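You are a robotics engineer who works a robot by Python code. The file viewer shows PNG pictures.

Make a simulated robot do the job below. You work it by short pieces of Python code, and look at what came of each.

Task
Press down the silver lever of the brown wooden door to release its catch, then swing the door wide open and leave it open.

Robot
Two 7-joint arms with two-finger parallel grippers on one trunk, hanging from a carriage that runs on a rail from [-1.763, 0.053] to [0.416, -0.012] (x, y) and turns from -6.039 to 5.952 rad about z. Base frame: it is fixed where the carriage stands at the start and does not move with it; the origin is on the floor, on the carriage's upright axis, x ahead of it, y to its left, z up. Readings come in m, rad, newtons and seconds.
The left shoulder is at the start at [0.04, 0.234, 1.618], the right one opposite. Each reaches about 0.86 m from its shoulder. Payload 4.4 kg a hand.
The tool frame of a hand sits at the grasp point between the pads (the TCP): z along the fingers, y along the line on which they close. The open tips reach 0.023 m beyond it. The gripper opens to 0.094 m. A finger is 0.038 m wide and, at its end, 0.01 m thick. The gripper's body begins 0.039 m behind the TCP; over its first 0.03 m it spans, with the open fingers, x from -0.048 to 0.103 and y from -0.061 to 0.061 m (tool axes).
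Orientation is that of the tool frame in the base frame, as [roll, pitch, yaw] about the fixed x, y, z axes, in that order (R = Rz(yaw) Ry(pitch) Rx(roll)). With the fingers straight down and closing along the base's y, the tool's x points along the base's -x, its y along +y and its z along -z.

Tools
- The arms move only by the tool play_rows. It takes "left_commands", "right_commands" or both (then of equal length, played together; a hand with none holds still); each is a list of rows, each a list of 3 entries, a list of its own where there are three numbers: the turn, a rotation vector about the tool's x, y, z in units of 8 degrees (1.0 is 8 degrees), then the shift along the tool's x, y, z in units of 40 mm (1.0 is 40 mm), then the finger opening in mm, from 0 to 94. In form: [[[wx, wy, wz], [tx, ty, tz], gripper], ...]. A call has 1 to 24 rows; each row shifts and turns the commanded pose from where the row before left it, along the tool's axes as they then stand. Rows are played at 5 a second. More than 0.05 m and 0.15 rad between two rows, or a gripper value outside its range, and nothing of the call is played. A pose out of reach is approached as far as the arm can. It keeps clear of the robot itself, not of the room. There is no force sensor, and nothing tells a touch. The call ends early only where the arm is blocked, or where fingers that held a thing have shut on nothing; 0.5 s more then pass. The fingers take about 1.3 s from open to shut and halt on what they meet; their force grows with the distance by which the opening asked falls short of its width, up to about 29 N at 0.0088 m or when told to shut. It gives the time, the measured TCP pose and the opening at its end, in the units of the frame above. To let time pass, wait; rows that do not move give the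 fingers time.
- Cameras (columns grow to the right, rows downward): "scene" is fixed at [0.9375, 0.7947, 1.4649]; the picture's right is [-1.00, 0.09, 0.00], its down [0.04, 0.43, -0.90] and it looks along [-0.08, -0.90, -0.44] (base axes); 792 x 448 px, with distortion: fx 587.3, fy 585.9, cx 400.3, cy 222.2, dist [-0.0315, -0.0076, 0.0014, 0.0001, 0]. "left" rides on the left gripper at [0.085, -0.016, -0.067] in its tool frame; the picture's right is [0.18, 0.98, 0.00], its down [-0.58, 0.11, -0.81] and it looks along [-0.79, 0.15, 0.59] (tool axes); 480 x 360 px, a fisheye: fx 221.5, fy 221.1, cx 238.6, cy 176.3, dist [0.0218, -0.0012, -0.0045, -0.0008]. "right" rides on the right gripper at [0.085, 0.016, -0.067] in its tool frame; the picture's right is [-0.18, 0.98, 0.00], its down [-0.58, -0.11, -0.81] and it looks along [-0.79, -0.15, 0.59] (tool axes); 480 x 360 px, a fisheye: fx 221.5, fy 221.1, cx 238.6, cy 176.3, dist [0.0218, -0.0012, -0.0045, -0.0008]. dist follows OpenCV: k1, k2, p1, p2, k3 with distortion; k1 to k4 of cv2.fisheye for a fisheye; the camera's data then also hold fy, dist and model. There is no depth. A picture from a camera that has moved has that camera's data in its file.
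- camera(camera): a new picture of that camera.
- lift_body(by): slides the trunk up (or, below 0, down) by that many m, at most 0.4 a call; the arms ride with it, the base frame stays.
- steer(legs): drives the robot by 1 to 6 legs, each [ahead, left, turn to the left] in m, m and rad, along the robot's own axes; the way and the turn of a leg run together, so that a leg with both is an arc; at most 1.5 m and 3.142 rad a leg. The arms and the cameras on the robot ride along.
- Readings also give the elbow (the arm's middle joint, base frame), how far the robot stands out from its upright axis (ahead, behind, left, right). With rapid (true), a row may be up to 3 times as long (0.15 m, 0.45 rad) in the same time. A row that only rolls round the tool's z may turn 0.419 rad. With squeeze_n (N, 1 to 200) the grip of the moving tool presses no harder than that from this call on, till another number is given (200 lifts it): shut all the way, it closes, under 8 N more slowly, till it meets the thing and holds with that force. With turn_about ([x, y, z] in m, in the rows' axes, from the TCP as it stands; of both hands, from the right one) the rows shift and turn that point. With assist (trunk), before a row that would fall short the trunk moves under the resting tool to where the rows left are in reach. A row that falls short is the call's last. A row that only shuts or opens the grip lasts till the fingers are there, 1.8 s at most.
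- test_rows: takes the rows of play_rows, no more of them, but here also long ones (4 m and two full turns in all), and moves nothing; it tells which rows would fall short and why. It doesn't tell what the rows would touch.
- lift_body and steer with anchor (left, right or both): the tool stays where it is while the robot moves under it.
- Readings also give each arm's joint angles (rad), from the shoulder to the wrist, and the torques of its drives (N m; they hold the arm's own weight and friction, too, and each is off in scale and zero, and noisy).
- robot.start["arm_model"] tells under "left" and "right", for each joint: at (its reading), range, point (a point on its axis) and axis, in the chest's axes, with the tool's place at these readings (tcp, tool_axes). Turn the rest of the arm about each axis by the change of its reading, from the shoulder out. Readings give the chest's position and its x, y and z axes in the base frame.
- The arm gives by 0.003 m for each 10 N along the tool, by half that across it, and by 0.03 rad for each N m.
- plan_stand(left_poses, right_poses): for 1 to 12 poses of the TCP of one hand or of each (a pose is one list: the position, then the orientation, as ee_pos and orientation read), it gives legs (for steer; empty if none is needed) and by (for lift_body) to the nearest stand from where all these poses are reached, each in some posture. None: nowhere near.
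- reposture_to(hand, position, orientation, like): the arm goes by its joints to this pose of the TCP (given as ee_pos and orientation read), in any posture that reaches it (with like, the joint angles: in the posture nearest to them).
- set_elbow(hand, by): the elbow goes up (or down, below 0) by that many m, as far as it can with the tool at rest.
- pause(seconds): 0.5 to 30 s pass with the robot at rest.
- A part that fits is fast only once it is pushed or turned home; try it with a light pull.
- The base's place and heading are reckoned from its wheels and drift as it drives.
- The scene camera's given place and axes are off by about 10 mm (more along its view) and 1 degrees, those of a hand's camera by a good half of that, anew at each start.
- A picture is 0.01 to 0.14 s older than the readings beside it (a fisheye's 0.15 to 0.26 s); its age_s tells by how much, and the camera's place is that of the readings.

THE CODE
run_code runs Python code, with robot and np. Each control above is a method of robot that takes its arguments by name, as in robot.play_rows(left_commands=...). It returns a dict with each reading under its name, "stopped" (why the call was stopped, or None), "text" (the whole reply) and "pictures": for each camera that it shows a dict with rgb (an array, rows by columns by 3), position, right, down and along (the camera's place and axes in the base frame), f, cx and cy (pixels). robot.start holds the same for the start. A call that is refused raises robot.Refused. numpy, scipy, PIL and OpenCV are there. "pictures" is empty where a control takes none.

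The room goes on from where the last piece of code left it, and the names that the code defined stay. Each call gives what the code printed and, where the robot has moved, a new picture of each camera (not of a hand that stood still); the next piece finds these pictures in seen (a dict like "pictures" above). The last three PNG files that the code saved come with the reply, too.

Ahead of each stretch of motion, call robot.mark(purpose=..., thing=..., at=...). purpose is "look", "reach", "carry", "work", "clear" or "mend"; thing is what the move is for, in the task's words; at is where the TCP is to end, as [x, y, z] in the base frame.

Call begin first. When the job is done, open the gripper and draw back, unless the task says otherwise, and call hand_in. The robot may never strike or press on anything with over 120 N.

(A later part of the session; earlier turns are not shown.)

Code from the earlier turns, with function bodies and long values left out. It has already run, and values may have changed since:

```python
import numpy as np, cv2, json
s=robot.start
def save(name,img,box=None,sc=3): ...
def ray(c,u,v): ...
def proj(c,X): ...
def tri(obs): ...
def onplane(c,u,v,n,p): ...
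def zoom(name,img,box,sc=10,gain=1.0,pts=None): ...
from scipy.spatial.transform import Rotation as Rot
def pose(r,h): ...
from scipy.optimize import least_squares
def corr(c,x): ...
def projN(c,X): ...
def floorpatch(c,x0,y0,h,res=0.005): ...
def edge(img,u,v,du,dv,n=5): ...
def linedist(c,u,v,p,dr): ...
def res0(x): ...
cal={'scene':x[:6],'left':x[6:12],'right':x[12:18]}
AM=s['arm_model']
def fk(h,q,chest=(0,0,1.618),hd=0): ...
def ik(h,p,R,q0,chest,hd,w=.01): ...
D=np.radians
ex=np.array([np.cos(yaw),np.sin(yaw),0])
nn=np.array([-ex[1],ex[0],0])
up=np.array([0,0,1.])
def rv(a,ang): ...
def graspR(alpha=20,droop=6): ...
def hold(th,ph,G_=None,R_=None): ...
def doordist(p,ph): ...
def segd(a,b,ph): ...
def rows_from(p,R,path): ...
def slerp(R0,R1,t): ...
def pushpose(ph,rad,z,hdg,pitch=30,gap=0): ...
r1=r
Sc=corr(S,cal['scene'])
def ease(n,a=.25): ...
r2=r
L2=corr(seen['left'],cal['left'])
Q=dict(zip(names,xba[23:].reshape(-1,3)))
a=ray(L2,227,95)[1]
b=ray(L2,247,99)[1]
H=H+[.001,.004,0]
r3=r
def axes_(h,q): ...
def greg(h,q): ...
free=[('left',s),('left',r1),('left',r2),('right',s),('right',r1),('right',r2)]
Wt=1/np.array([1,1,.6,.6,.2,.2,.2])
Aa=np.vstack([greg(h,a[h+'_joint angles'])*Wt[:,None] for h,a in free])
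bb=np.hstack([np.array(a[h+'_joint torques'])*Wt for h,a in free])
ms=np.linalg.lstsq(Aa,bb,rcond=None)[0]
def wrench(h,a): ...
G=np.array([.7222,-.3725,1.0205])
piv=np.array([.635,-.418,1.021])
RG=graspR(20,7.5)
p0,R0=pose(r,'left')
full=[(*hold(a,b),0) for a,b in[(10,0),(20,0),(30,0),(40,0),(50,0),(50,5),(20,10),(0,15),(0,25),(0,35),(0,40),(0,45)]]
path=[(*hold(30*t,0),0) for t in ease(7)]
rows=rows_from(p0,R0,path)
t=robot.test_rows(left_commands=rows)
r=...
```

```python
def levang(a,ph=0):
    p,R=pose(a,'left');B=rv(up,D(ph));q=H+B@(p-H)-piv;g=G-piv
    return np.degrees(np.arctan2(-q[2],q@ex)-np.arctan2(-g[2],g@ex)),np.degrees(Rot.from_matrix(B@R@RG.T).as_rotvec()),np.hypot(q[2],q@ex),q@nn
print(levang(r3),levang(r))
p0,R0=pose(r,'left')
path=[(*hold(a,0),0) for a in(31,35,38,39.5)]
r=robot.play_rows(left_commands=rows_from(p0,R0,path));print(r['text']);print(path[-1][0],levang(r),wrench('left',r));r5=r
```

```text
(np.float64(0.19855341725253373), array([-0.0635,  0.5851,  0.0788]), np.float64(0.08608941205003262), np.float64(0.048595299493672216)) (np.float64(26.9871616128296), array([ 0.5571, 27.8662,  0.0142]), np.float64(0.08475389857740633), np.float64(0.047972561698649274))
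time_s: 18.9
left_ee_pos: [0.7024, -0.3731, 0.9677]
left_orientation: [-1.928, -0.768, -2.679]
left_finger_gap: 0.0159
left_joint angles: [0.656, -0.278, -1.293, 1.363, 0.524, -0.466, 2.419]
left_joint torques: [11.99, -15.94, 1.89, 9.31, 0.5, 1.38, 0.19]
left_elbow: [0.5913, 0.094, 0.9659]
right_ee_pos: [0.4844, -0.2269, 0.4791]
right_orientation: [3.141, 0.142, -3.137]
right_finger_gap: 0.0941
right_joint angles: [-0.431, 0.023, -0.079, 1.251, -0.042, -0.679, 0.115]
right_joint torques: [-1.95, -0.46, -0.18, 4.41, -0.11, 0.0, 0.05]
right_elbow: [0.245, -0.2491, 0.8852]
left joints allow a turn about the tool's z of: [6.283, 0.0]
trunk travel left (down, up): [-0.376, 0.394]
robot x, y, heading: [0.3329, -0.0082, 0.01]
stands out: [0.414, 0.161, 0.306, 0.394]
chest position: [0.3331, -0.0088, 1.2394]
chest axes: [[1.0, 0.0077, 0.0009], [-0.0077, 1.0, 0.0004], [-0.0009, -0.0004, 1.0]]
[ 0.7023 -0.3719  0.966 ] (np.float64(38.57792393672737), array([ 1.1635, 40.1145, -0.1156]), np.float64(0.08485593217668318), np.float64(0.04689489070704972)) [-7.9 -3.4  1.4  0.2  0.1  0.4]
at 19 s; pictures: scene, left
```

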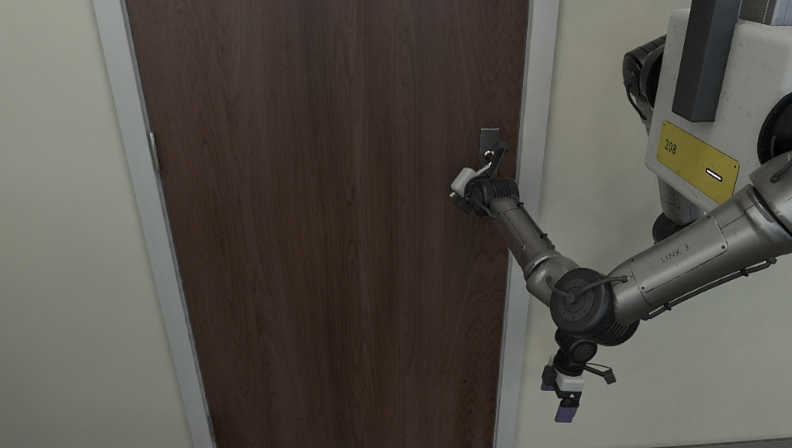

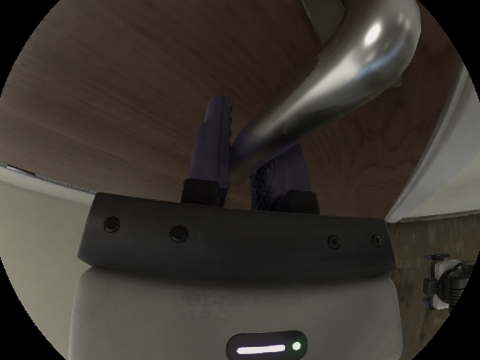

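```python
p0,R0=hold(39.5,0)
path=[(*hold(a,0),0) for a in(42.5,45)]
robot.mark(purpose='work',thing='silver lever',at=hold(45,0)[0].tolist())
r=robot.play_rows(left_commands=rows_from(p0,R0,path));print(r['text']);print(path[-1][0],levang(r),wrench('left',r));r6=r
```

```text
time_s: 19.7
left_ee_pos: [0.7006, -0.3723, 0.9665]
left_orientation: [-1.957, -0.815, -2.656]
left_finger_gap: 0.0171
left_joint angles: [0.646, -0.279, -1.285, 1.367, 0.553, -0.48, 2.428]
left_joint torques: [6.15, -14.13, -1.99, 5.95, 1.91, -0.94, 1.33]
left_elbow: [0.588, 0.0915, 0.9644]
right_ee_pos: [0.487, -0.2284, 0.4793]
right_orientation: [3.141, 0.143, -3.137]
right_finger_gap: 0.0941
right_joint angles: [-0.431, 0.023, -0.079, 1.25, -0.042, -0.679, 0.115]
right_joint torques: [-1.3, -0.2, -0.01, 3.65, -0.02, 0.17, -0.02]
right_elbow: [0.245, -0.2491, 0.8852]
left joints allow a turn about the tool's z of: [6.283, 0.0]
trunk travel left (down, up): [-0.376, 0.394]
robot x, y, heading: [0.333, -0.0082, 0.01]
stands out: [0.414, 0.16, 0.305, 0.394]
chest position: [0.3331, -0.0093, 1.2383]
chest axes: [[1.0, 0.0079, 0.0021], [-0.0079, 1.0, 0.0], [-0.0021, 0.0, 1.0]]
[ 0.6967 -0.3717  0.96  ] (np.float64(39.992403848266974), array([ 0.9333, 43.0441, -0.0824]), np.float64(0.08421675420271868), np.float64(0.04764072114860193)) [-12.4  -6.3  -6.9   1.    1.3   0.8]
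at 20 s; pictures: scene
```

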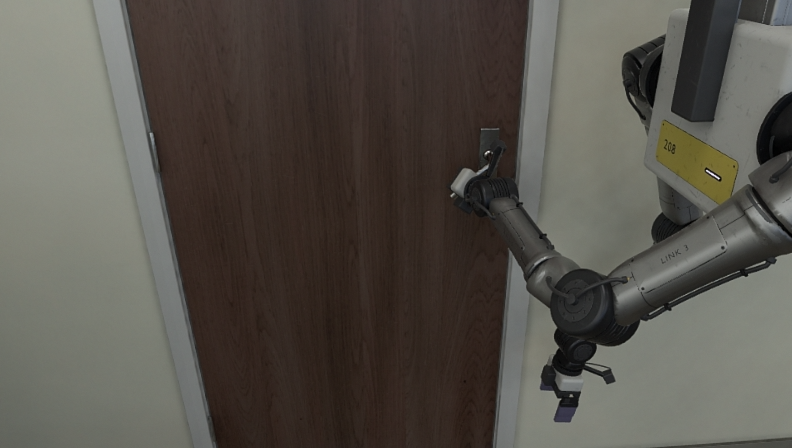

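```python
p0,R0=pose(r,'left')
path=[(*hold(a,b),0) for a,b in[(40,.3),(40,.9),(40,1.6),(40,2.2),(40,2.5)]]
robot.mark(purpose='work',thing='brown wooden door',at=hold(0,44)[0].tolist())
r=robot.play_rows(left_commands=rows_from(p0,R0,path));print(r['text']);print(path[-1][0],levang(r,2.5),wrench('left',r));r7=r
```

```text
time_s: 21.1
left_ee_pos: [0.7055, -0.3462, 0.967]
left_orientation: [-1.927, -0.787, -2.721]
left_finger_gap: 0.0158
left_joint angles: [0.686, -0.192, -1.314, 1.445, 0.644, -0.457, 2.375]
left_joint torques: [7.01, -11.53, -1.28, 6.41, 1.31, -0.72, 0.82]
left_elbow: [0.6051, 0.1253, 0.9623]
right_ee_pos: [0.4846, -0.2286, 0.4792]
right_orientation: [3.141, 0.143, -3.137]
right_finger_gap: 0.0941
right_joint angles: [-0.431, 0.023, -0.079, 1.251, -0.042, -0.679, 0.115]
right_joint torques: [-1.49, -0.58, -0.28, 4.08, -0.07, 0.13, 0.0]
right_elbow: [0.2428, -0.2489, 0.8856]
left joints allow a turn about the tool's z of: [6.283, -0.524]
trunk travel left (down, up): [-0.376, 0.394]
robot x, y, heading: [0.3329, -0.0082, 0.01]
stands out: [0.42, 0.16, 0.301, 0.367]
chest position: [0.3341, -0.0094, 1.2391]
chest axes: [[1.0, 0.0076, 0.002], [-0.0076, 1.0, -0.0005], [-0.002, 0.0005, 1.0]]
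[ 0.7055 -0.3434  0.9655] (np.float64(39.1345466195213), array([ 0.6147, 41.0699, -0.1804]), np.float64(0.08495201320730489), np.float64(0.04532100722868985)) [-13.   -2.1  -6.9   0.7   0.7   0.9]
at 21 s; pictures: scene, left
```

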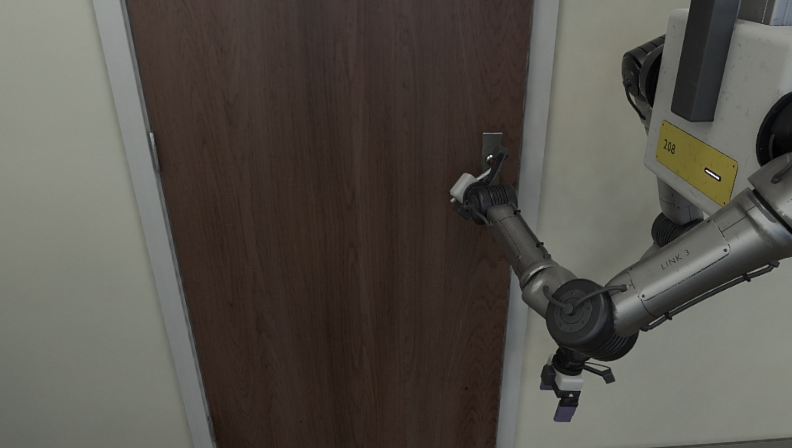

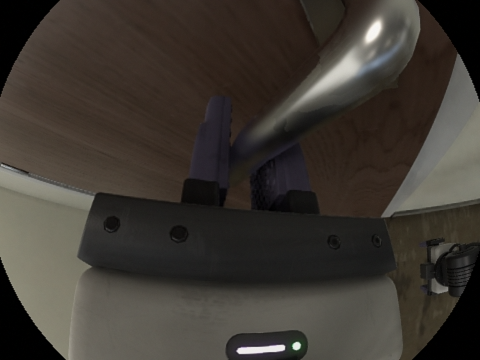

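```python
def sm(x): x=np.clip(x,0,1);return x*x*(3-2*x)
p0,R0=pose(r,'left')
phs=2.4+(34-2.4)*ease(20)
path=[(*hold(39*(1-sm((b-4.5)/20))+.5,b),0) for b in phs]
rows=rows_from(p0,R0,path)
print(max(np.linalg.norm(a[0]) for a in rows)*D(8),max(np.linalg.norm(a[1]) for a in rows)*.04)
t=robot.test_rows(left_commands=rows);print(t['text'])
if 'every row' in t['text']:
    r=robot.play_rows(left_commands=rows);print(r['text']);print(path[-1][0],levang(r,34),wrench('left',r));r8=r
```

```text
0.1129801504938084 0.025648432075913604
every row is in reach
time_s: 25.5
left_ee_pos: [0.8669, -0.0328, 1.0149]
left_orientation: [-1.628, -0.184, 2.851]
left_finger_gap: 0.0158
left_joint angles: [1.574, 0.293, -2.267, 1.307, 0.595, 1.049, 2.58]
left_joint torques: [18.2, -1.36, 3.44, -1.84, -0.26, -0.38, -0.44]
left_elbow: [0.733, 0.3139, 1.2216]
right_ee_pos: [0.4832, -0.2291, 0.4799]
right_orientation: [3.141, 0.142, -3.137]
right_finger_gap: 0.0941
right_joint angles: [-0.431, 0.023, -0.079, 1.248, -0.042, -0.677, 0.115]
right_joint torques: [-1.27, -0.12, -0.3, 3.89, 0.0, 0.25, 0.02]
right_elbow: [0.2447, -0.2492, 0.887]
left joints allow a turn about the tool's z of: [6.283, -0.524]
trunk travel left (down, up): [-0.376, 0.394]
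robot x, y, heading: [0.3329, -0.0082, 0.01]
stands out: [0.648, 0.162, 0.403, 0.295]
chest position: [0.3307, -0.0095, 1.238]
chest axes: [[1.0, 0.0076, 0.0004], [-0.0076, 1.0, 0.0], [-0.0004, 0.0, 1.0]]
[ 0.8698 -0.0302  1.0198] (np.float64(3.7732204546601573), array([-0.4169,  3.5403, -1.2019]), np.float64(0.08517039055518552), np.float64(0.04425113406277061)) [  3.4  -2.3 -10.9  -0.2  -0.3  -0.5]
at 26 s; pictures: scene, left
```

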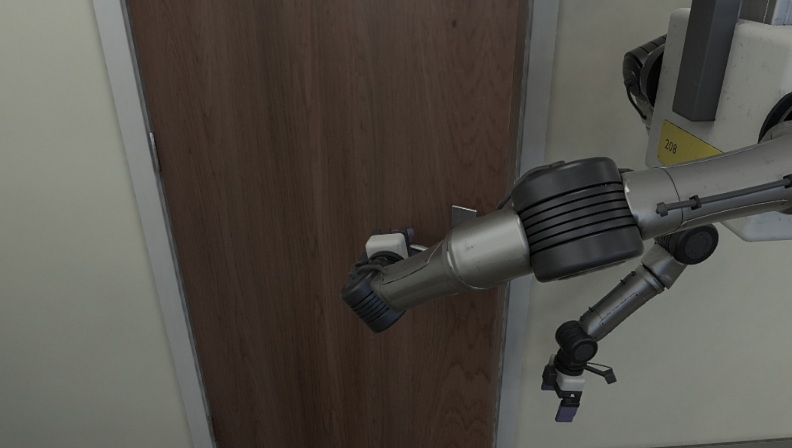

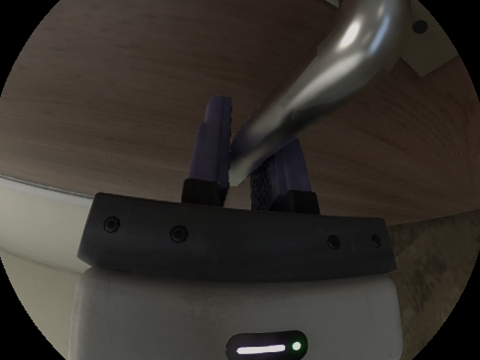

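```python
p0,R0=hold(.5,34)
path=[(*hold(.5-2.5*t,34+11*t),0) for t in ease(9,.4)]
rows=rows_from(p0,R0,path)
q=np.array(r['left_joint angles']);ch=r['chest position']
q2,e=ik('left',*path[-1][:2],q,ch,.0076);J=fk('left',q2,ch,.0076)[2];print(q2,e,segd(J[3],J[5],45),segd(J[1],J[3],45))
t=robot.test_rows(left_commands=rows);print(t['text'])
if 'every row' in t['text'] and segd(J[3],J[5],45)>.1:
    r=robot.play_rows(left_commands=rows);print(r['text']);print(path[-1][0],levang(r,45),wrench('left',r));r9=r
```

```text
[ 1.4177  0.1276 -2.3044  0.4949  0.5041  1.7377  2.7468] 0.000622252802224693 0.10930844460428871 0.14486871176134908
every row is in reach
time_s: 27.6
left_ee_pos: [0.9554, 0.0554, 1.0196]
left_orientation: [-1.607, -0.15, 2.657]
left_finger_gap: 0.0158
left_joint angles: [1.384, 0.115, -2.236, 0.443, 0.428, 1.77, 2.826]
left_joint torques: [19.23, -2.08, 1.3, -2.93, -0.19, -1.46, -0.67]
left_elbow: [0.7341, 0.2463, 1.1498]
right_ee_pos: [0.4837, -0.2276, 0.4803]
right_orientation: [3.141, 0.142, -3.137]
right_finger_gap: 0.0941
right_joint angles: [-0.429, 0.023, -0.079, 1.248, -0.044, -0.677, 0.115]
right_joint torques: [-1.46, 0.15, -0.31, 4.09, 0.01, 0.18, 0.0]
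right_elbow: [0.2447, -0.2492, 0.887]
left joints allow a turn about the tool's z of: [5.934, -0.175]
trunk travel left (down, up): [-0.376, 0.394]
robot x, y, heading: [0.3328, -0.0082, 0.01]
stands out: [0.766, 0.162, 0.332, 0.294]
chest position: [0.3306, -0.009, 1.238]
chest axes: [[1.0, 0.0077, 0.0004], [-0.0077, 1.0, 0.0005], [-0.0004, -0.0005, 1.0]]
[0.9575 0.055  1.0235] (np.float64(0.6202474754903227), array([-0.9498,  1.3216, -1.1421]), np.float64(0.08407409583875834), np.float64(0.04686018162012135)) [  7.6  -4.6 -12.7  -0.1  -0.7  -0.3]
at 28 s; pictures: scene, left
```

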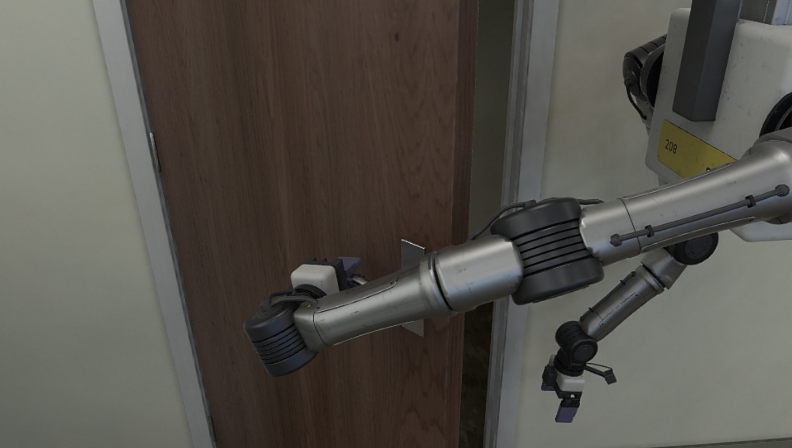

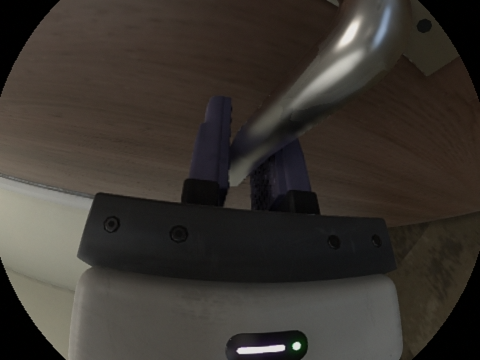

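```python
P9=seen
p0,R0=pose(r,'left')
p1=p0+[-.02,.12,0];R1=rv(up,D(14))@R0
path=[(p0,R0,50)]+[(p0+(p1-p0)*t,slerp(R0,R1,t),50+44*t) for t in ease(6)]
rows=rows_from(p0,R0,path)
t=robot.test_rows(left_commands=rows);print(t['text'])
if 'every row' in t['text']:
    robot.mark(purpose='clear',thing='silver lever',at=p1.tolist())
    r=robot.play_rows(left_commands=rows);print(r['text']);r10=r
c=robot.camera(camera='right');save('a.png',np.clip(c['pictures']['right']['rgb']*1.5,0,255).astype(np.uint8),sc=2)
```

```text
every row is in reach
time_s: 30.0
left_ee_pos: [0.934, 0.1737, 1.0127]
left_orientation: [-1.602, -0.129, 2.916]
left_finger_gap: 0.0941
left_joint angles: [1.47, 0.536, -2.175, 0.958, 0.372, 1.463, 2.691]
left_joint torques: [23.24, -0.37, 5.53, -2.13, 0.68, 0.66, 0.12]
left_elbow: [0.6971, 0.3979, 1.1885]
right_ee_pos: [0.483, -0.2277, 0.4796]
right_orientation: [3.141, 0.142, -3.137]
right_finger_gap: 0.0941
right_joint angles: [-0.431, 0.023, -0.08, 1.248, -0.042, -0.677, 0.115]
right_joint torques: [-1.76, -1.1, -0.03, 4.03, -0.09, 0.11, 0.03]
right_elbow: [0.2447, -0.2492, 0.887]
left joints allow a turn about the tool's z of: [6.283, -0.349]
trunk travel left (down, up): [-0.376, 0.394]
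robot x, y, heading: [0.3329, -0.0082, 0.01]
stands out: [0.704, 0.162, 0.482, 0.295]
chest position: [0.3303, -0.0095, 1.238]
chest axes: [[1.0, 0.0076, 0.0001], [-0.0076, 1.0, 0.0], [-0.0001, 0.0, 1.0]]
at 30 s; pictures: scene, left, a.png
```

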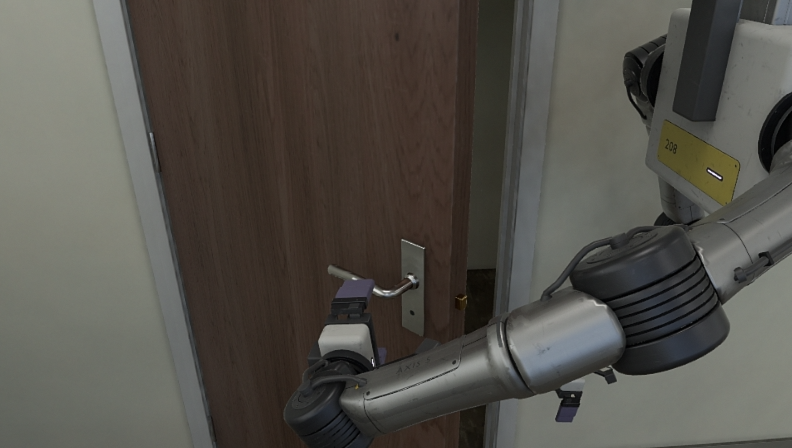

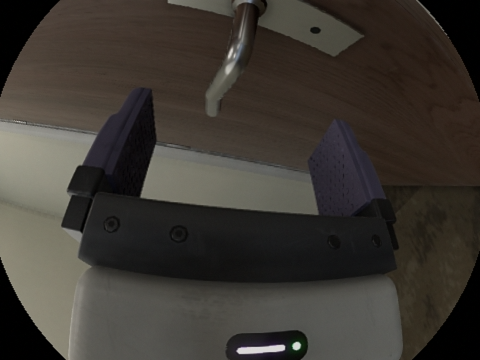

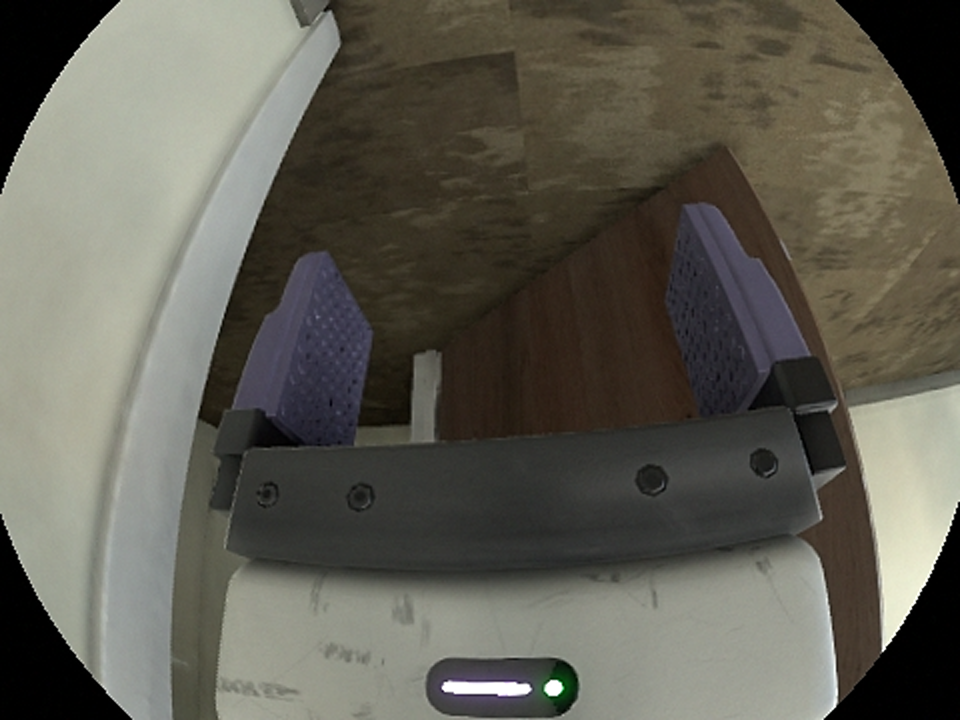

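```python
P10=seen
key0=Q['key']
def doorang(u,v,pt0=key0):
    f=lambda a: proj(Sc,H-[.001,.004,0]+rv(up,-D(a[0]))@(pt0-H+[.001,.004,0]))-[u,v]
    so=least_squares(f,[45.]);return so.x,so.fun
print(doorang(412,312.5))
Rc_=corr(c['pictures']['right'],cal['right'])
for u,v in[(724/2,146/2),(620/2,217/2),(443/2,349/2)]:
    q=rv(up,D(44.9))@(onplane(Rc_,u,v,up,[0,0,.008])-H);print(-q@ex,q@nn)
B=rv(up,-D(44.9))
for u,v in[(452,230),(468.5,230)]:
    q=B.T@(onplane(Sc,u,v,B@ex,H-B@ex*.788)-H);print(q@nn)
pr_,Rr_=pose(r,'right');pl_,Rl_=pose(r,'left');c0=np.array(r['chest position'])
for hd in(50,55,60):
    ch=np.array([.41,-.012,1.238]);B=rv(up,D(hd)-.0076);p0=B@(pr_-c0)+ch;R0=B@Rr_
    p1,R1=pushpose(45,.56,.85,35,gap=.05)
    path=[(p0+(p1-p0)*t,slerp(R0,R1,t),0) for t in(.25,.5,.75,1)]+[(*pushpose(ph,.56,.85,35-(ph-45)*.55),0) for ph in(45,55,70,80,90,95)]
    print(hd,p0,doordist(p0,45),robot.test_rows(right_commands=rows_from(p0,R0,path))['text'])
    q=np.array(r['right_joint angles'])
    for p,R,g in path:
        q,e=ik('right',p,R,q,ch,D(hd));J=fk('right',q,ch,D(hd))[2]
        ax=(J[5]-J[1])/np.linalg.norm(J[5]-J[1]);E=[J[1]+rv(ax,a)@(J[3]-J[1]) for a in np.linspace(0,6.28,60)]
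        wd=min(np.hypot(max(0,e_[0]-.565),max(0,e_[1]+.405)) for e_ in E)
        if hd==55: print(p,q.round(2),round(e,3),J[3],round(wd,3))
```

```text
(array([44.6991]), array([-0.0287, -0.0419]))
0.7752482168902737 -0.048217475063625816
0.5624480881334928 -0.052126180640090516
-0.0007896263692483516 -0.0432932880368173
-0.003724171159600705
-0.04036316238555773
50 [ 0.6751 -0.0373  0.4796] 0.1675072296125557 every row is in reach
55 [ 0.6763 -0.0141  0.4796] 0.1507275300822375 every row is in reach
[ 0.726  -0.0407  0.571 ] [-0.65  0.07  0.01  1.66 -0.02 -0.65  0.14] 0.0 [ 0.5337 -0.2933  0.9209] 0.09
[ 0.7757 -0.0673  0.6623] [-0.81  0.11  0.13  1.94  0.03 -0.56  0.19] 0.0 [ 0.521  -0.3419  0.9583] 0.036
[ 0.8253 -0.094   0.7537] [-0.93  0.14  0.28  2.14  0.1  -0.45  0.25] 0.0 [ 0.5151 -0.3758  0.9922] 0.001
[ 0.875  -0.1206  0.845 ] [-1.01  0.16  0.46  2.28  0.19 -0.34  0.33] 0.0 [ 0.5151 -0.3974  1.0176] 0.0
[ 0.9114 -0.0863  0.845 ] [-0.86  0.21  0.45  2.25  0.18 -0.46  0.34] 0.0 [ 0.5532 -0.3783  0.9811] 0.013
[ 0.9811 -0.0166  0.845 ] [-0.53  0.22  0.42  2.15  0.08 -0.69  0.36] 0.0 [ 0.6108 -0.2981  0.911 ] 0.108
[1.1052 0.0626 0.845 ] [-0.09  0.27  0.38  1.8  -0.06 -0.81  0.39] 0.0 [ 0.7132 -0.1792  0.8787] 0.258
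[1.1973 0.0962 0.845 ] [ 0.19  0.32  0.37  1.46 -0.14 -0.76  0.42] 0.0 [ 0.7835 -0.1105  0.8974] 0.353
[1.2937 0.1132 0.845 ] [ 0.5   0.4   0.37  0.98 -0.27 -0.6   0.49] 0.0 [ 0.8597 -0.0485  0.9519] 0.448
[1.3425 0.1154 0.845 ] [ 0.73  0.46  0.36  0.56 -0.46 -0.42  0.62] 0.0 [ 0.9089 -0.0164  1.012 ] 0.509
60 [0.6755 0.0091 0.4796] 0.1355217633294174 every row is in reach
at 30 s; pictures: scene
```

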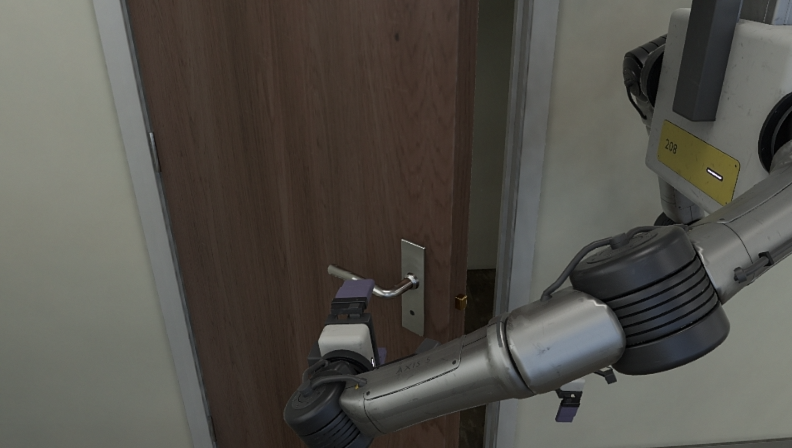

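```python
def pushpose(ph,rad,z,hdg,pitch=30,gap=0):
    B=rv(up,-D(ph));c=H+B@(-ex*rad-nn*(.044+gap))+up*z
    R=rv(up,D(hdg))@rv([0,1,0],-D(90-pitch))@np.diag([-1.,1,-1])
    return c-R@[-.019,0,.023],R
def circ(sh,w):
    d=np.linalg.norm(w-sh);ax=(w-sh)/d;a=(.3758**2-.327**2+d*d)/(2*d);rr=np.sqrt(max(0,.3758**2-a*a))
    u=np.cross(ax,[1,.1,0]);u/=np.linalg.norm(u);v=np.cross(ax,u);t=np.linspace(0,6.28,60)[:,None]
    E=sh+a*ax+rr*(np.cos(t)*u+np.sin(t)*v)
    return d,np.hypot(np.maximum(0,E[:,0]-.565),np.maximum(0,E[:,1]+.405)).min()
for hd in(55,65,70,75,80):
    best=[]
    for sx in(.37,.41):
        sh=np.array([sx,-.012,1.238])+rv(up,D(hd))@[.04,-.2344,0]
        for rad in(.56,.6,.64,.68,.72):
            for z in(.76,.8,.84,.88):
                p,R=pushpose(91,rad,z,15,30);d1=circ(sh,p-.162*R[:,2])[0]
                if d1>.69: continue
                p,R=pushpose(44.7,rad,z,22,35,gap=.02);d0,wd=circ(sh,p-.162*R[:,2])
                best.append((round(wd,3),sx,rad,z,round(d0,3),round(d1,3)))
    print(hd,np.array(sorted(best)[::-1][:4]))
```

```text
55 [[0.031 0.41  0.64  0.88  0.285 0.677]
 [0.024 0.41  0.6   0.84  0.33  0.678]
 [0.022 0.41  0.56  0.8   0.379 0.684]
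 [0.02  0.41  0.6   0.88  0.293 0.66 ]]
65 [[0.065 0.41  0.72  0.88  0.273 0.685]
 [0.051 0.41  0.68  0.84  0.312 0.685]
 [0.05  0.41  0.64  0.8   0.356 0.689]
 [0.047 0.41  0.56  0.76  0.415 0.686]]
70 [[0.066 0.41  0.72  0.88  0.27  0.673]
 [0.06  0.41  0.6   0.76  0.405 0.688]
 [0.057 0.41  0.64  0.8   0.356 0.678]
 [0.056 0.41  0.68  0.84  0.311 0.673]]
75 [[0.076 0.41  0.72  0.84  0.308 0.68 ]
 [0.073 0.41  0.68  0.8   0.351 0.684]
 [0.069 0.41  0.72  0.88  0.268 0.662]
 [0.069 0.41  0.6   0.76  0.408 0.681]]
80 [[0.086 0.41  0.64  0.76  0.4   0.686]
 [0.083 0.41  0.72  0.84  0.308 0.671]
 [0.082 0.41  0.68  0.8   0.353 0.677]
 [0.08  0.41  0.6   0.76  0.412 0.676]]
at 30 s; pictures: none, as the robot has not moved
```

```python
def pp_(ph,gap=0):
    t=(ph-44.7)/45.3
    return pushpose(ph,.60,.64+.2*max(t,0)**1.3,38-28*t,38-8*t,gap)
for hd in(50,55,60):
    ch=np.array([.41,-.012,1.238]);B=rv(up,D(hd)-.0076);p0=B@(pr_-c0)+ch;R0=B@Rr_
    sh=ch+rv(up,D(hd))@[.04,-.2344,0]
    p1,R1=pp_(44.7,.025)
    path=[(p0+(p1-p0)*t,slerp(R0,R1,t),0) for t in(.25,.5,.75,1)]+[(*pp_(ph),0) for ph in(45,50,55,62,70,80,90,93)]
    print(hd,robot.test_rows(right_commands=rows_from(p0,R0,path))['text'])
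    print(np.array([circ(sh,p-.162*R[:,2]) for p,R,g in path]).T.round(3))
```

```text
50 every row is in reach
[[0.572 0.547 0.531 0.522 0.528 0.532 0.538 0.552 0.58  0.628 0.687 0.706]
 [0.111 0.085 0.069 0.063 0.082 0.119 0.158 0.219 0.293 0.389 0.494 0.549]]
55 every row is in reach
[[0.571 0.546 0.529 0.521 0.525 0.527 0.531 0.543 0.568 0.614 0.672 0.691]
 [0.128 0.099 0.08  0.07  0.088 0.123 0.161 0.22  0.293 0.388 0.487 0.523]]
60 every row is in reach
[[0.57  0.545 0.529 0.52  0.524 0.523 0.525 0.535 0.558 0.602 0.659 0.678]
 [0.145 0.112 0.09  0.078 0.096 0.128 0.164 0.222 0.293 0.387 0.483 0.515]]
at 30 s; pictures: scene
```

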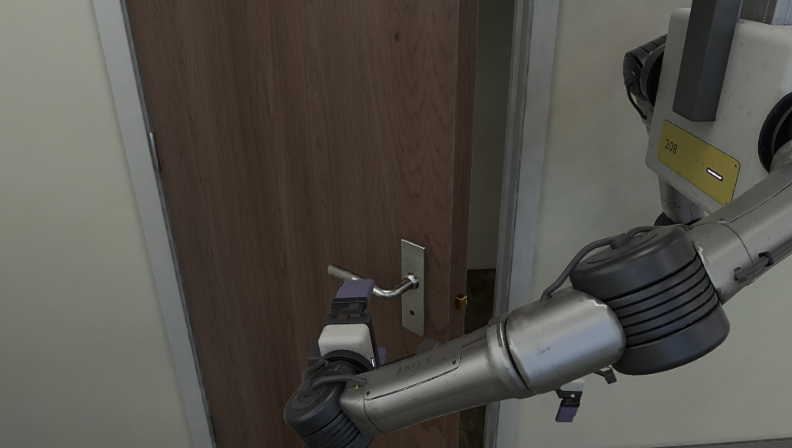

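```python
def pp_(ph,gap=0):
    t=(ph-44.7)/45.3
    return pushpose(ph,.68-.07*t,.59+.23*max(t,0)**1.3,38-28*t,38-8*t,gap)
for hd in(60,65):
    ch=np.array([.41,-.012,1.238]);B=rv(up,D(hd)-.0076);p0=B@(pr_-c0)+ch;R0=B@Rr_
    sh=ch+rv(up,D(hd))@[.04,-.2344,0]
    p1,R1=pp_(44.7,.025)
    path=[(p0+(p1-p0)*t,slerp(R0,R1,t),0) for t in(.25,.5,.75,1)]+[(*pp_(ph),0) for ph in(45,50,55,62,70,80,90,93)]
    print(hd,p0,p1,doordist(p0,44.7),robot.test_rows(right_commands=rows_from(p0,R0,path))['text'])
    print(np.array([circ(sh,p-.162*R[:,2]) for p,R,g in path]).T.round(3))
    q=np.array(r['right_joint angles'])
    for p,R,g in path:
        q,e=ik('right',p,R,q,ch,D(hd))
        if hd==60: print(q.round(2),fk('right',q,ch,D(hd))[2][3])
```

```text
60 [0.6755 0.0091 0.4796] [ 0.8135 -0.0162  0.5892] 0.13140106591110007 every row is in reach
[[0.582 0.567 0.558 0.555 0.558 0.559 0.561 0.57  0.589 0.626 0.673 0.688]
 [0.159 0.137 0.123 0.116 0.133 0.167 0.202 0.256 0.323 0.409 0.497 0.528]]
[-0.51  0.02  0.    1.37 -0.09 -0.53  0.16] [ 0.5601 -0.2323  0.8961]
[-0.56 -0.01  0.1   1.45 -0.12 -0.37  0.2 ] [ 0.5445 -0.2442  0.9049]
[-0.59 -0.05  0.21  1.49 -0.13 -0.19  0.22] [ 0.5306 -0.2461  0.9098]
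[-0.59 -0.09  0.31  1.5  -0.11 -0.02  0.24] [ 0.5216 -0.2407  0.9103]
[-0.53 -0.07  0.31  1.49 -0.11 -0.06  0.24] [ 0.5364 -0.2282  0.9004]
[-0.42 -0.07  0.36  1.48 -0.13 -0.15  0.24] [ 0.5565 -0.1942  0.8839]
[-0.3  -0.06  0.41  1.47 -0.15 -0.24  0.24] [ 0.5812 -0.1606  0.8718]
[-0.13 -0.03  0.47  1.43 -0.18 -0.35  0.26] [ 0.6244 -0.1142  0.8629]
[ 0.07  0.04  0.54  1.34 -0.24 -0.44  0.28] [ 0.6843 -0.0648  0.867 ]
[ 0.32  0.16  0.61  1.13 -0.33 -0.48  0.32] [ 0.7701 -0.0124  0.898 ]
[ 0.61  0.34  0.65  0.77 -0.51 -0.43  0.43] [0.8649 0.0246 0.9675]
[ 0.72  0.41  0.66  0.59 -0.64 -0.38  0.53] [0.8975 0.0313 1.0026]
65 [0.6726 0.0322 0.4796] [ 0.8135 -0.0162  0.5892] 0.12006007450848169 every row is in reach
[[0.581 0.566 0.557 0.554 0.557 0.556 0.556 0.562 0.58  0.615 0.661 0.676]
 [0.176 0.151 0.134 0.124 0.141 0.173 0.206 0.258 0.323 0.408 0.494 0.521]]
at 30 s; pictures: scene
```

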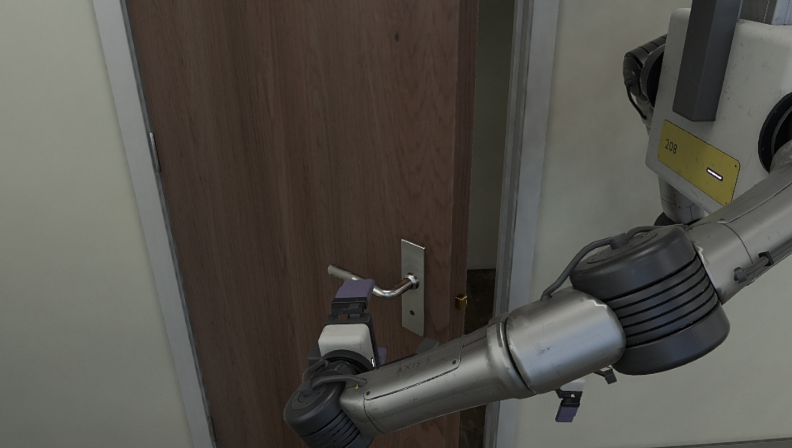

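```python
def pp_(ph,gap=0):
    t=(ph-44.7)/45.3
    return pushpose(ph,.68-.07*t,.59+.23*max(t,0)**1.3,42-34*t,46-13*t,gap)
robot.mark(purpose='reach',thing='brown wooden door',at=pp_(44.7)[0].tolist())
r=robot.steer(legs=[[.069,-.043,D(60)-.008]]);print(r['text']);r11=r
```

```text
time_s: 33.3
left_ee_pos: [0.5603, 0.6004, 1.0132]
left_orientation: [-1.604, -0.129, -2.339]
left_finger_gap: 0.0941
left_joint angles: [1.47, 0.536, -2.175, 0.958, 0.37, 1.463, 2.693]
left_joint torques: [22.46, -1.27, 5.49, -2.61, 0.75, 0.78, 0.12]
left_elbow: [0.2488, 0.5131, 1.1886]
right_ee_pos: [0.6737, 0.0054, 0.4797]
right_orientation: [-3.14, 0.14, -2.107]
right_finger_gap: 0.0941
right_joint angles: [-0.429, 0.023, -0.079, 1.248, -0.042, -0.677, 0.115]
right_joint torques: [-1.38, 0.05, -0.05, 4.03, -0.03, 0.05, 0.02]
right_elbow: [0.5703, -0.2118, 0.8831]
trunk travel left (down, up): [-0.376, 0.394]
robot x, y, heading: [0.4061, -0.0122, 1.041]
stands out: [0.704, 0.162, 0.482, 0.295]
chest position: [0.4077, -0.0119, 1.2392]
chest axes: [[0.5076, 0.8616, 0.0002], [-0.8616, 0.5076, 0.0001], [-0.0001, -0.0002, 1.0]]
at 33 s; pictures: scene, right, left
```

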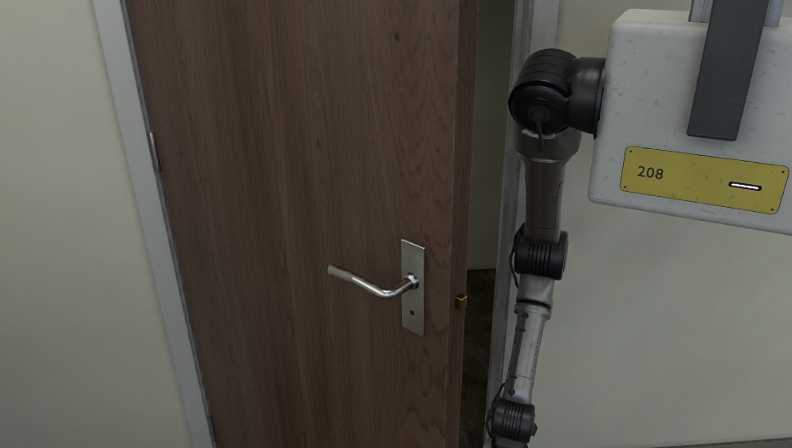

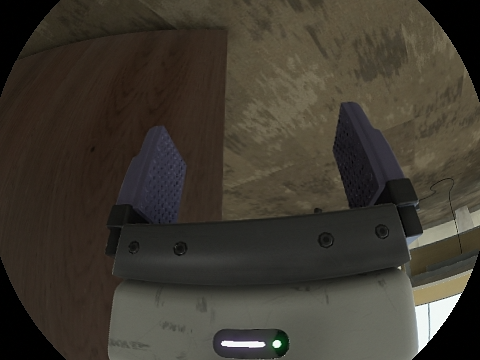

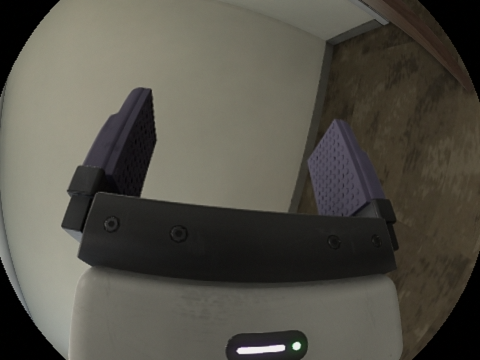

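```python
Rc_=corr(seen['right'],cal['right'])
for u,v in[(227,28.5),(100,37)]:
    q=rv(up,D(44.7))@(onplane(Rc_,u,v,up,[0,0,.008])-H);print(-q@ex,q@nn)
p0,R0=pose(r,'right');p1,R1=pp_(44.7,.016)
ts=[.07,.22,.41,.6,.77,.9,1.]
path=[(p0+(p1-p0)*t,slerp(R0,R1,t),max(0,94-94*(i+1)/5)) for i,t in enumerate(ts)]
ph=44.7-1.35
for d in[.8,.6,.6,.7,.9,1.1,1.3,1.4,1.5,1.5,1.5,1.4,1.2,1.,.8,.5,.2]:
    ph+=d;path.append((*pp_(ph),0))
rows=rows_from(p0,R0,path)
print(ph,len(rows),max(np.linalg.norm(a[0]) for a in rows)*D(8),max(np.linalg.norm(a[1]) for a in rows)*.04)
t=robot.test_rows(right_commands=rows);print(t['text'])
if 'every row' in t['text'] and abs(q@nn+.046)<.015:
    robot.mark(purpose='work',thing='brown wooden door',at=pp_(89)[0].tolist())
    r=robot.play_rows(right_commands=rows);print(r['text']);print(path[-1][0],wrench('right',r));r12=r
```

```text
0.7781179760185054 -0.045184236546833616
0.4441875850017462 -0.04431466885080689
60.35 24 0.1318840464517678 0.03557282211250178
every row is in reach
time_s: 38.5
left_ee_pos: [0.5602, 0.6001, 1.013]
left_orientation: [-1.604, -0.129, -2.339]
left_finger_gap: 0.0941
left_joint angles: [1.47, 0.536, -2.175, 0.958, 0.37, 1.463, 2.693]
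left_joint torques: [22.74, -0.79, 5.61, -2.38, 0.77, 0.72, 0.12]
left_elbow: [0.2488, 0.5131, 1.1886]
right_ee_pos: [0.985, 0.1021, 0.6489]
right_orientation: [3.139, 0.847, -2.611]
right_finger_gap: 0.0
right_joint angles: [-0.188, 0.056, 0.353, 1.48, -0.103, -0.492, 0.29]
right_joint torques: [3.44, 6.4, 0.69, 6.56, -0.11, 0.89, 0.0]
right_elbow: [0.637, -0.1483, 0.8668]
right joints allow a turn about the tool's z of: [1.222, -5.76]
trunk travel left (down, up): [-0.376, 0.394]
robot x, y, heading: [0.4061, -0.0122, 1.041]
stands out: [0.704, 0.094, 0.482, 0.476]
chest position: [0.4078, -0.0121, 1.2392]
chest axes: [[0.5074, 0.8617, 0.0], [-0.8617, 0.5074, -0.0001], [-0.0001, 0.0001, 1.0]]
[0.984  0.101  0.6488] [ 1.7 -1.5 -2.7  0.4  0.1  0.6]
at 38 s; pictures: scene, right
```

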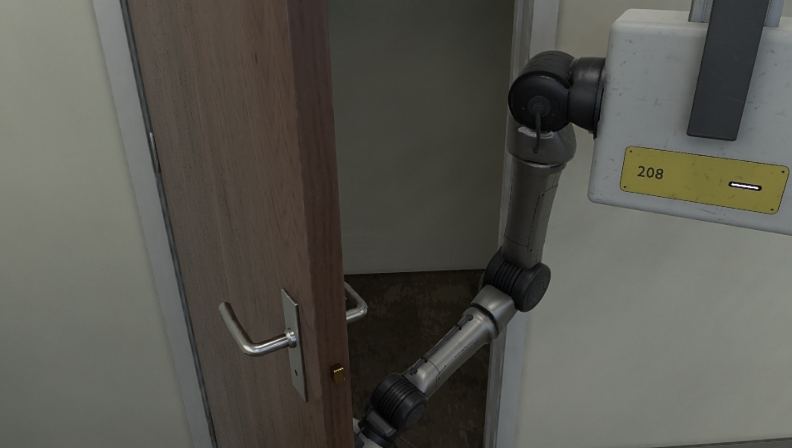

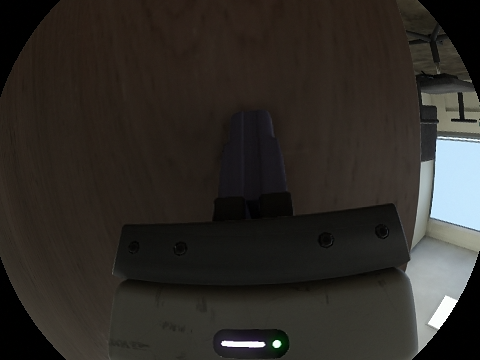

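```python
a=doorang(296,372.5);print(a)
p0,R0=pose(r,'right')
path=[(*pp_(60.35+(88.5-60.35)*t),0) for t in ease(24,.35)]
rows=rows_from(p0,R0,path)
t=robot.test_rows(right_commands=rows);print(t['text'])
if 'every row' in t['text'] and abs(a[0][0]-60.35)<2:
    r=robot.play_rows(right_commands=rows);print(r['text']);print(path[-1][0],wrench('right',r));r13=r
```

```text
(array([60.2925]), array([0.1057, 0.2609]))
every row is in reach
time_s: 43.7
left_ee_pos: [0.5598, 0.6002, 1.013]
left_orientation: [-1.604, -0.129, -2.339]
left_finger_gap: 0.0941
left_joint angles: [1.47, 0.536, -2.175, 0.958, 0.37, 1.463, 2.693]
left_joint torques: [22.75, -0.9, 5.56, -2.32, 0.77, 0.7, 0.12]
left_elbow: [0.2488, 0.5131, 1.1886]
right_ee_pos: [1.2824, 0.1639, 0.8057]
right_orientation: [-3.139, 0.985, -2.978]
right_finger_gap: 0.0
right_joint angles: [0.574, 0.328, 0.574, 0.817, -0.466, -0.531, 0.48]
right_joint torques: [13.07, 15.28, -0.28, 7.44, -0.3, 1.13, 0.0]
right_elbow: [0.8523, 0.0151, 0.9605]
right joints allow a turn about the tool's z of: [5.585, -5.411]
trunk travel left (down, up): [-0.376, 0.394]
robot x, y, heading: [0.4061, -0.0122, 1.041]
stands out: [0.704, 0.094, 0.482, 0.694]
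chest position: [0.4076, -0.0121, 1.2392]
chest axes: [[0.5074, 0.8617, -0.0001], [-0.8617, 0.5074, 0.0001], [0.0001, 0.0, 1.0]]
[1.2848 0.165  0.807 ] [ 4.2 -6.9 -2.9  0.6 -0.2  1.1]
at 44 s; pictures: scene, right
```

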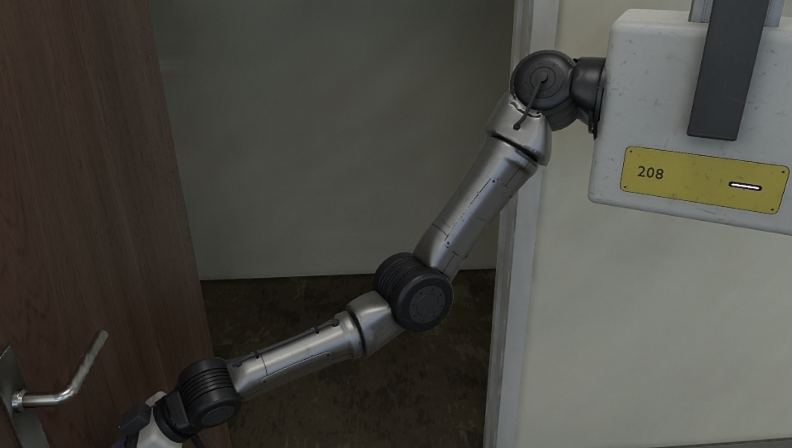

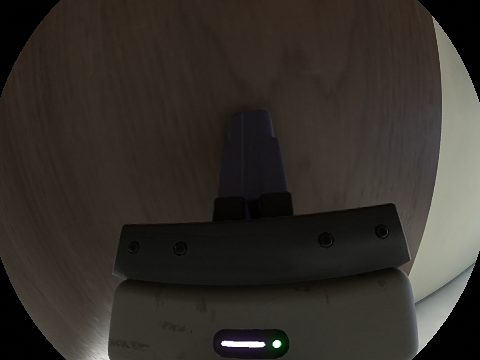

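```python
btip=Q['tip']-nn*.152
print(doorang(104,333,btip))
p0,R0=pp_(88.5)
path=[(*pp_(88.5+3*t),0) for t in ease(5,.4)]
rows=rows_from(p0,R0,path)
t=robot.test_rows(right_commands=rows);print(t['text'])
if 'every row' in t['text']:
    robot.mark(purpose='work',thing='brown wooden door',at=path[-1][0].tolist())
    r=robot.play_rows(right_commands=rows);print(r['text']);print(path[-1][0],wrench('right',r));r14=r
```

```text
(array([88.1858]), array([0.1788, 1.1689]))
every row is in reach
time_s: 44.9
left_ee_pos: [0.56, 0.6003, 1.013]
left_orientation: [-1.604, -0.129, -2.339]
left_finger_gap: 0.0941
left_joint angles: [1.47, 0.536, -2.175, 0.958, 0.37, 1.463, 2.693]
left_joint torques: [22.54, -1.08, 5.59, -2.26, 0.79, 0.72, 0.13]
left_elbow: [0.2488, 0.5131, 1.1886]
right_ee_pos: [1.3143, 0.1612, 0.8271]
right_orientation: [-3.141, 1.002, -3.023]
right_finger_gap: 0.0
right_joint angles: [0.688, 0.387, 0.585, 0.653, -0.59, -0.483, 0.572]
right_joint torques: [13.66, 14.17, -0.53, 6.82, -0.3, 0.88, -0.01]
right_elbow: [0.8844, 0.03, 0.9928]
right joints allow a turn about the tool's z of: [6.109, -5.236]
trunk travel left (down, up): [-0.376, 0.394]
robot x, y, heading: [0.4061, -0.0122, 1.041]
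stands out: [0.704, 0.094, 0.482, 0.722]
chest position: [0.4077, -0.012, 1.2392]
chest axes: [[0.5074, 0.8617, 0.0], [-0.8617, 0.5074, 0.0001], [0.0, -0.0001, 1.0]]
[1.3166 0.1629 0.8263] [ 3.4 -6.5 -4.3  0.5 -0.3  0.9]
at 45 s; pictures: scene, right
```

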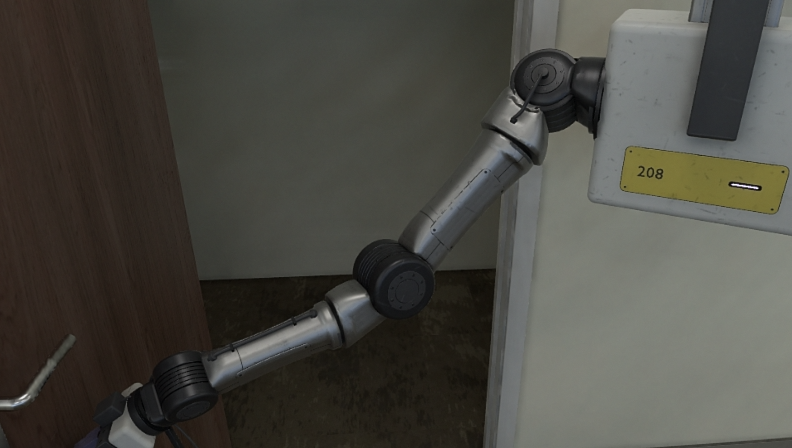

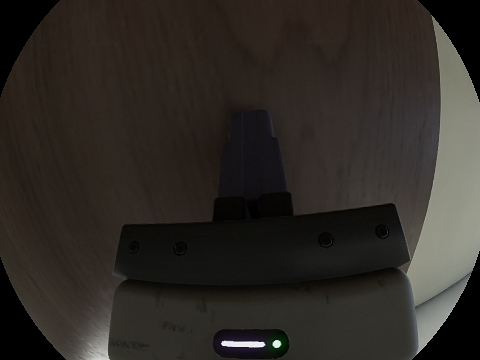

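```python
P14=seen
print(doorang(71.5,337.5,btip))
p0,R0=pose(r,'right');p1=p0-.22*R0[:,2]
path=[(p0+(p1-p0)*t,R0,min(94,i*20)) for i,t in enumerate(ease(8))]
rows=rows_from(p0,R0,path)
t=robot.test_rows(right_commands=rows);print(t['text'])
if 'every row' in t['text']:
    robot.mark(purpose='clear',thing='brown wooden door',at=p1.tolist())
    r=robot.play_rows(right_commands=rows);print(r['text'])
    robot.pause(seconds=1.5)
```

```text
(array([91.7608]), array([0.1311, 1.1003]))
every row is in reach
time_s: 47.0
left_ee_pos: [0.5602, 0.6, 1.013]
left_orientation: [-1.604, -0.129, -2.339]
left_finger_gap: 0.0941
left_joint angles: [1.47, 0.536, -2.175, 0.958, 0.37, 1.463, 2.693]
left_joint torques: [22.77, -0.44, 5.58, -2.24, 0.77, 0.68, 0.13]
left_elbow: [0.2488, 0.5131, 1.1886]
right_ee_pos: [1.1307, 0.1421, 0.9453]
right_orientation: [3.139, 1.006, -3.028]
right_finger_gap: 0.0938
right_joint angles: [0.288, 0.063, 0.545, 1.841, -0.412, -1.152, 0.305]
right_joint torques: [10.06, 8.27, -1.09, 6.7, -0.42, 1.0, 0.03]
right_elbow: [0.7318, -0.0033, 0.8875]
right joints allow a turn about the tool's z of: [5.411, -4.712]
trunk travel left (down, up): [-0.376, 0.394]
robot x, y, heading: [0.4061, -0.0122, 1.041]
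stands out: [0.704, 0.094, 0.482, 0.604]
chest position: [0.4078, -0.0122, 1.2391]
chest axes: [[0.5074, 0.8617, 0.0], [-0.8617, 0.5074, -0.0001], [-0.0001, 0.0001, 1.0]]
at 48 s; pictures: scene, right
```

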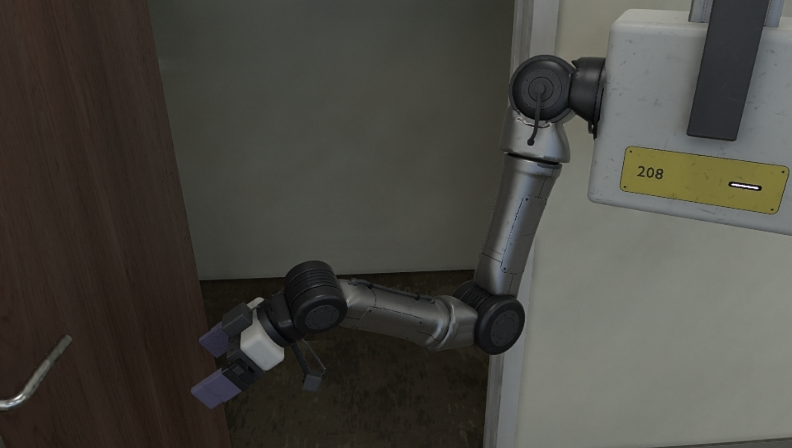

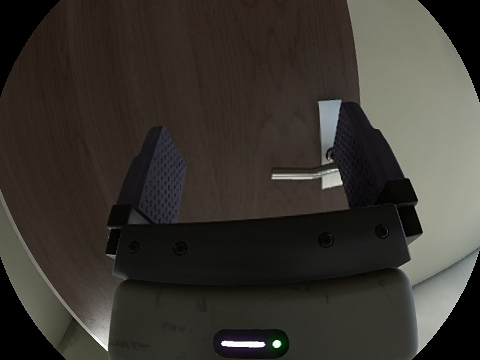

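```python
import time
a=seen['scene']['rgb'];time.sleep(2);c=robot.camera(camera='scene');b=c['pictures']['scene']['rgb']
m=cv2.matchTemplate(b[320:420,0:100],a[330:410,10:90],cv2.TM_CCOEFF_NORMED);print(cv2.minMaxLoc(m),c.get('time_s'),doorang(68,338,btip))
```

```text
(-0.12498684972524643, 0.9986027479171753, (1, 3), (10, 10)) None (array([92.1475]), array([0.1169, 1.0125]))
at 48 s; pictures: none, as the robot has not moved
```

Request:
hand_in()

```text
Handed in.
```

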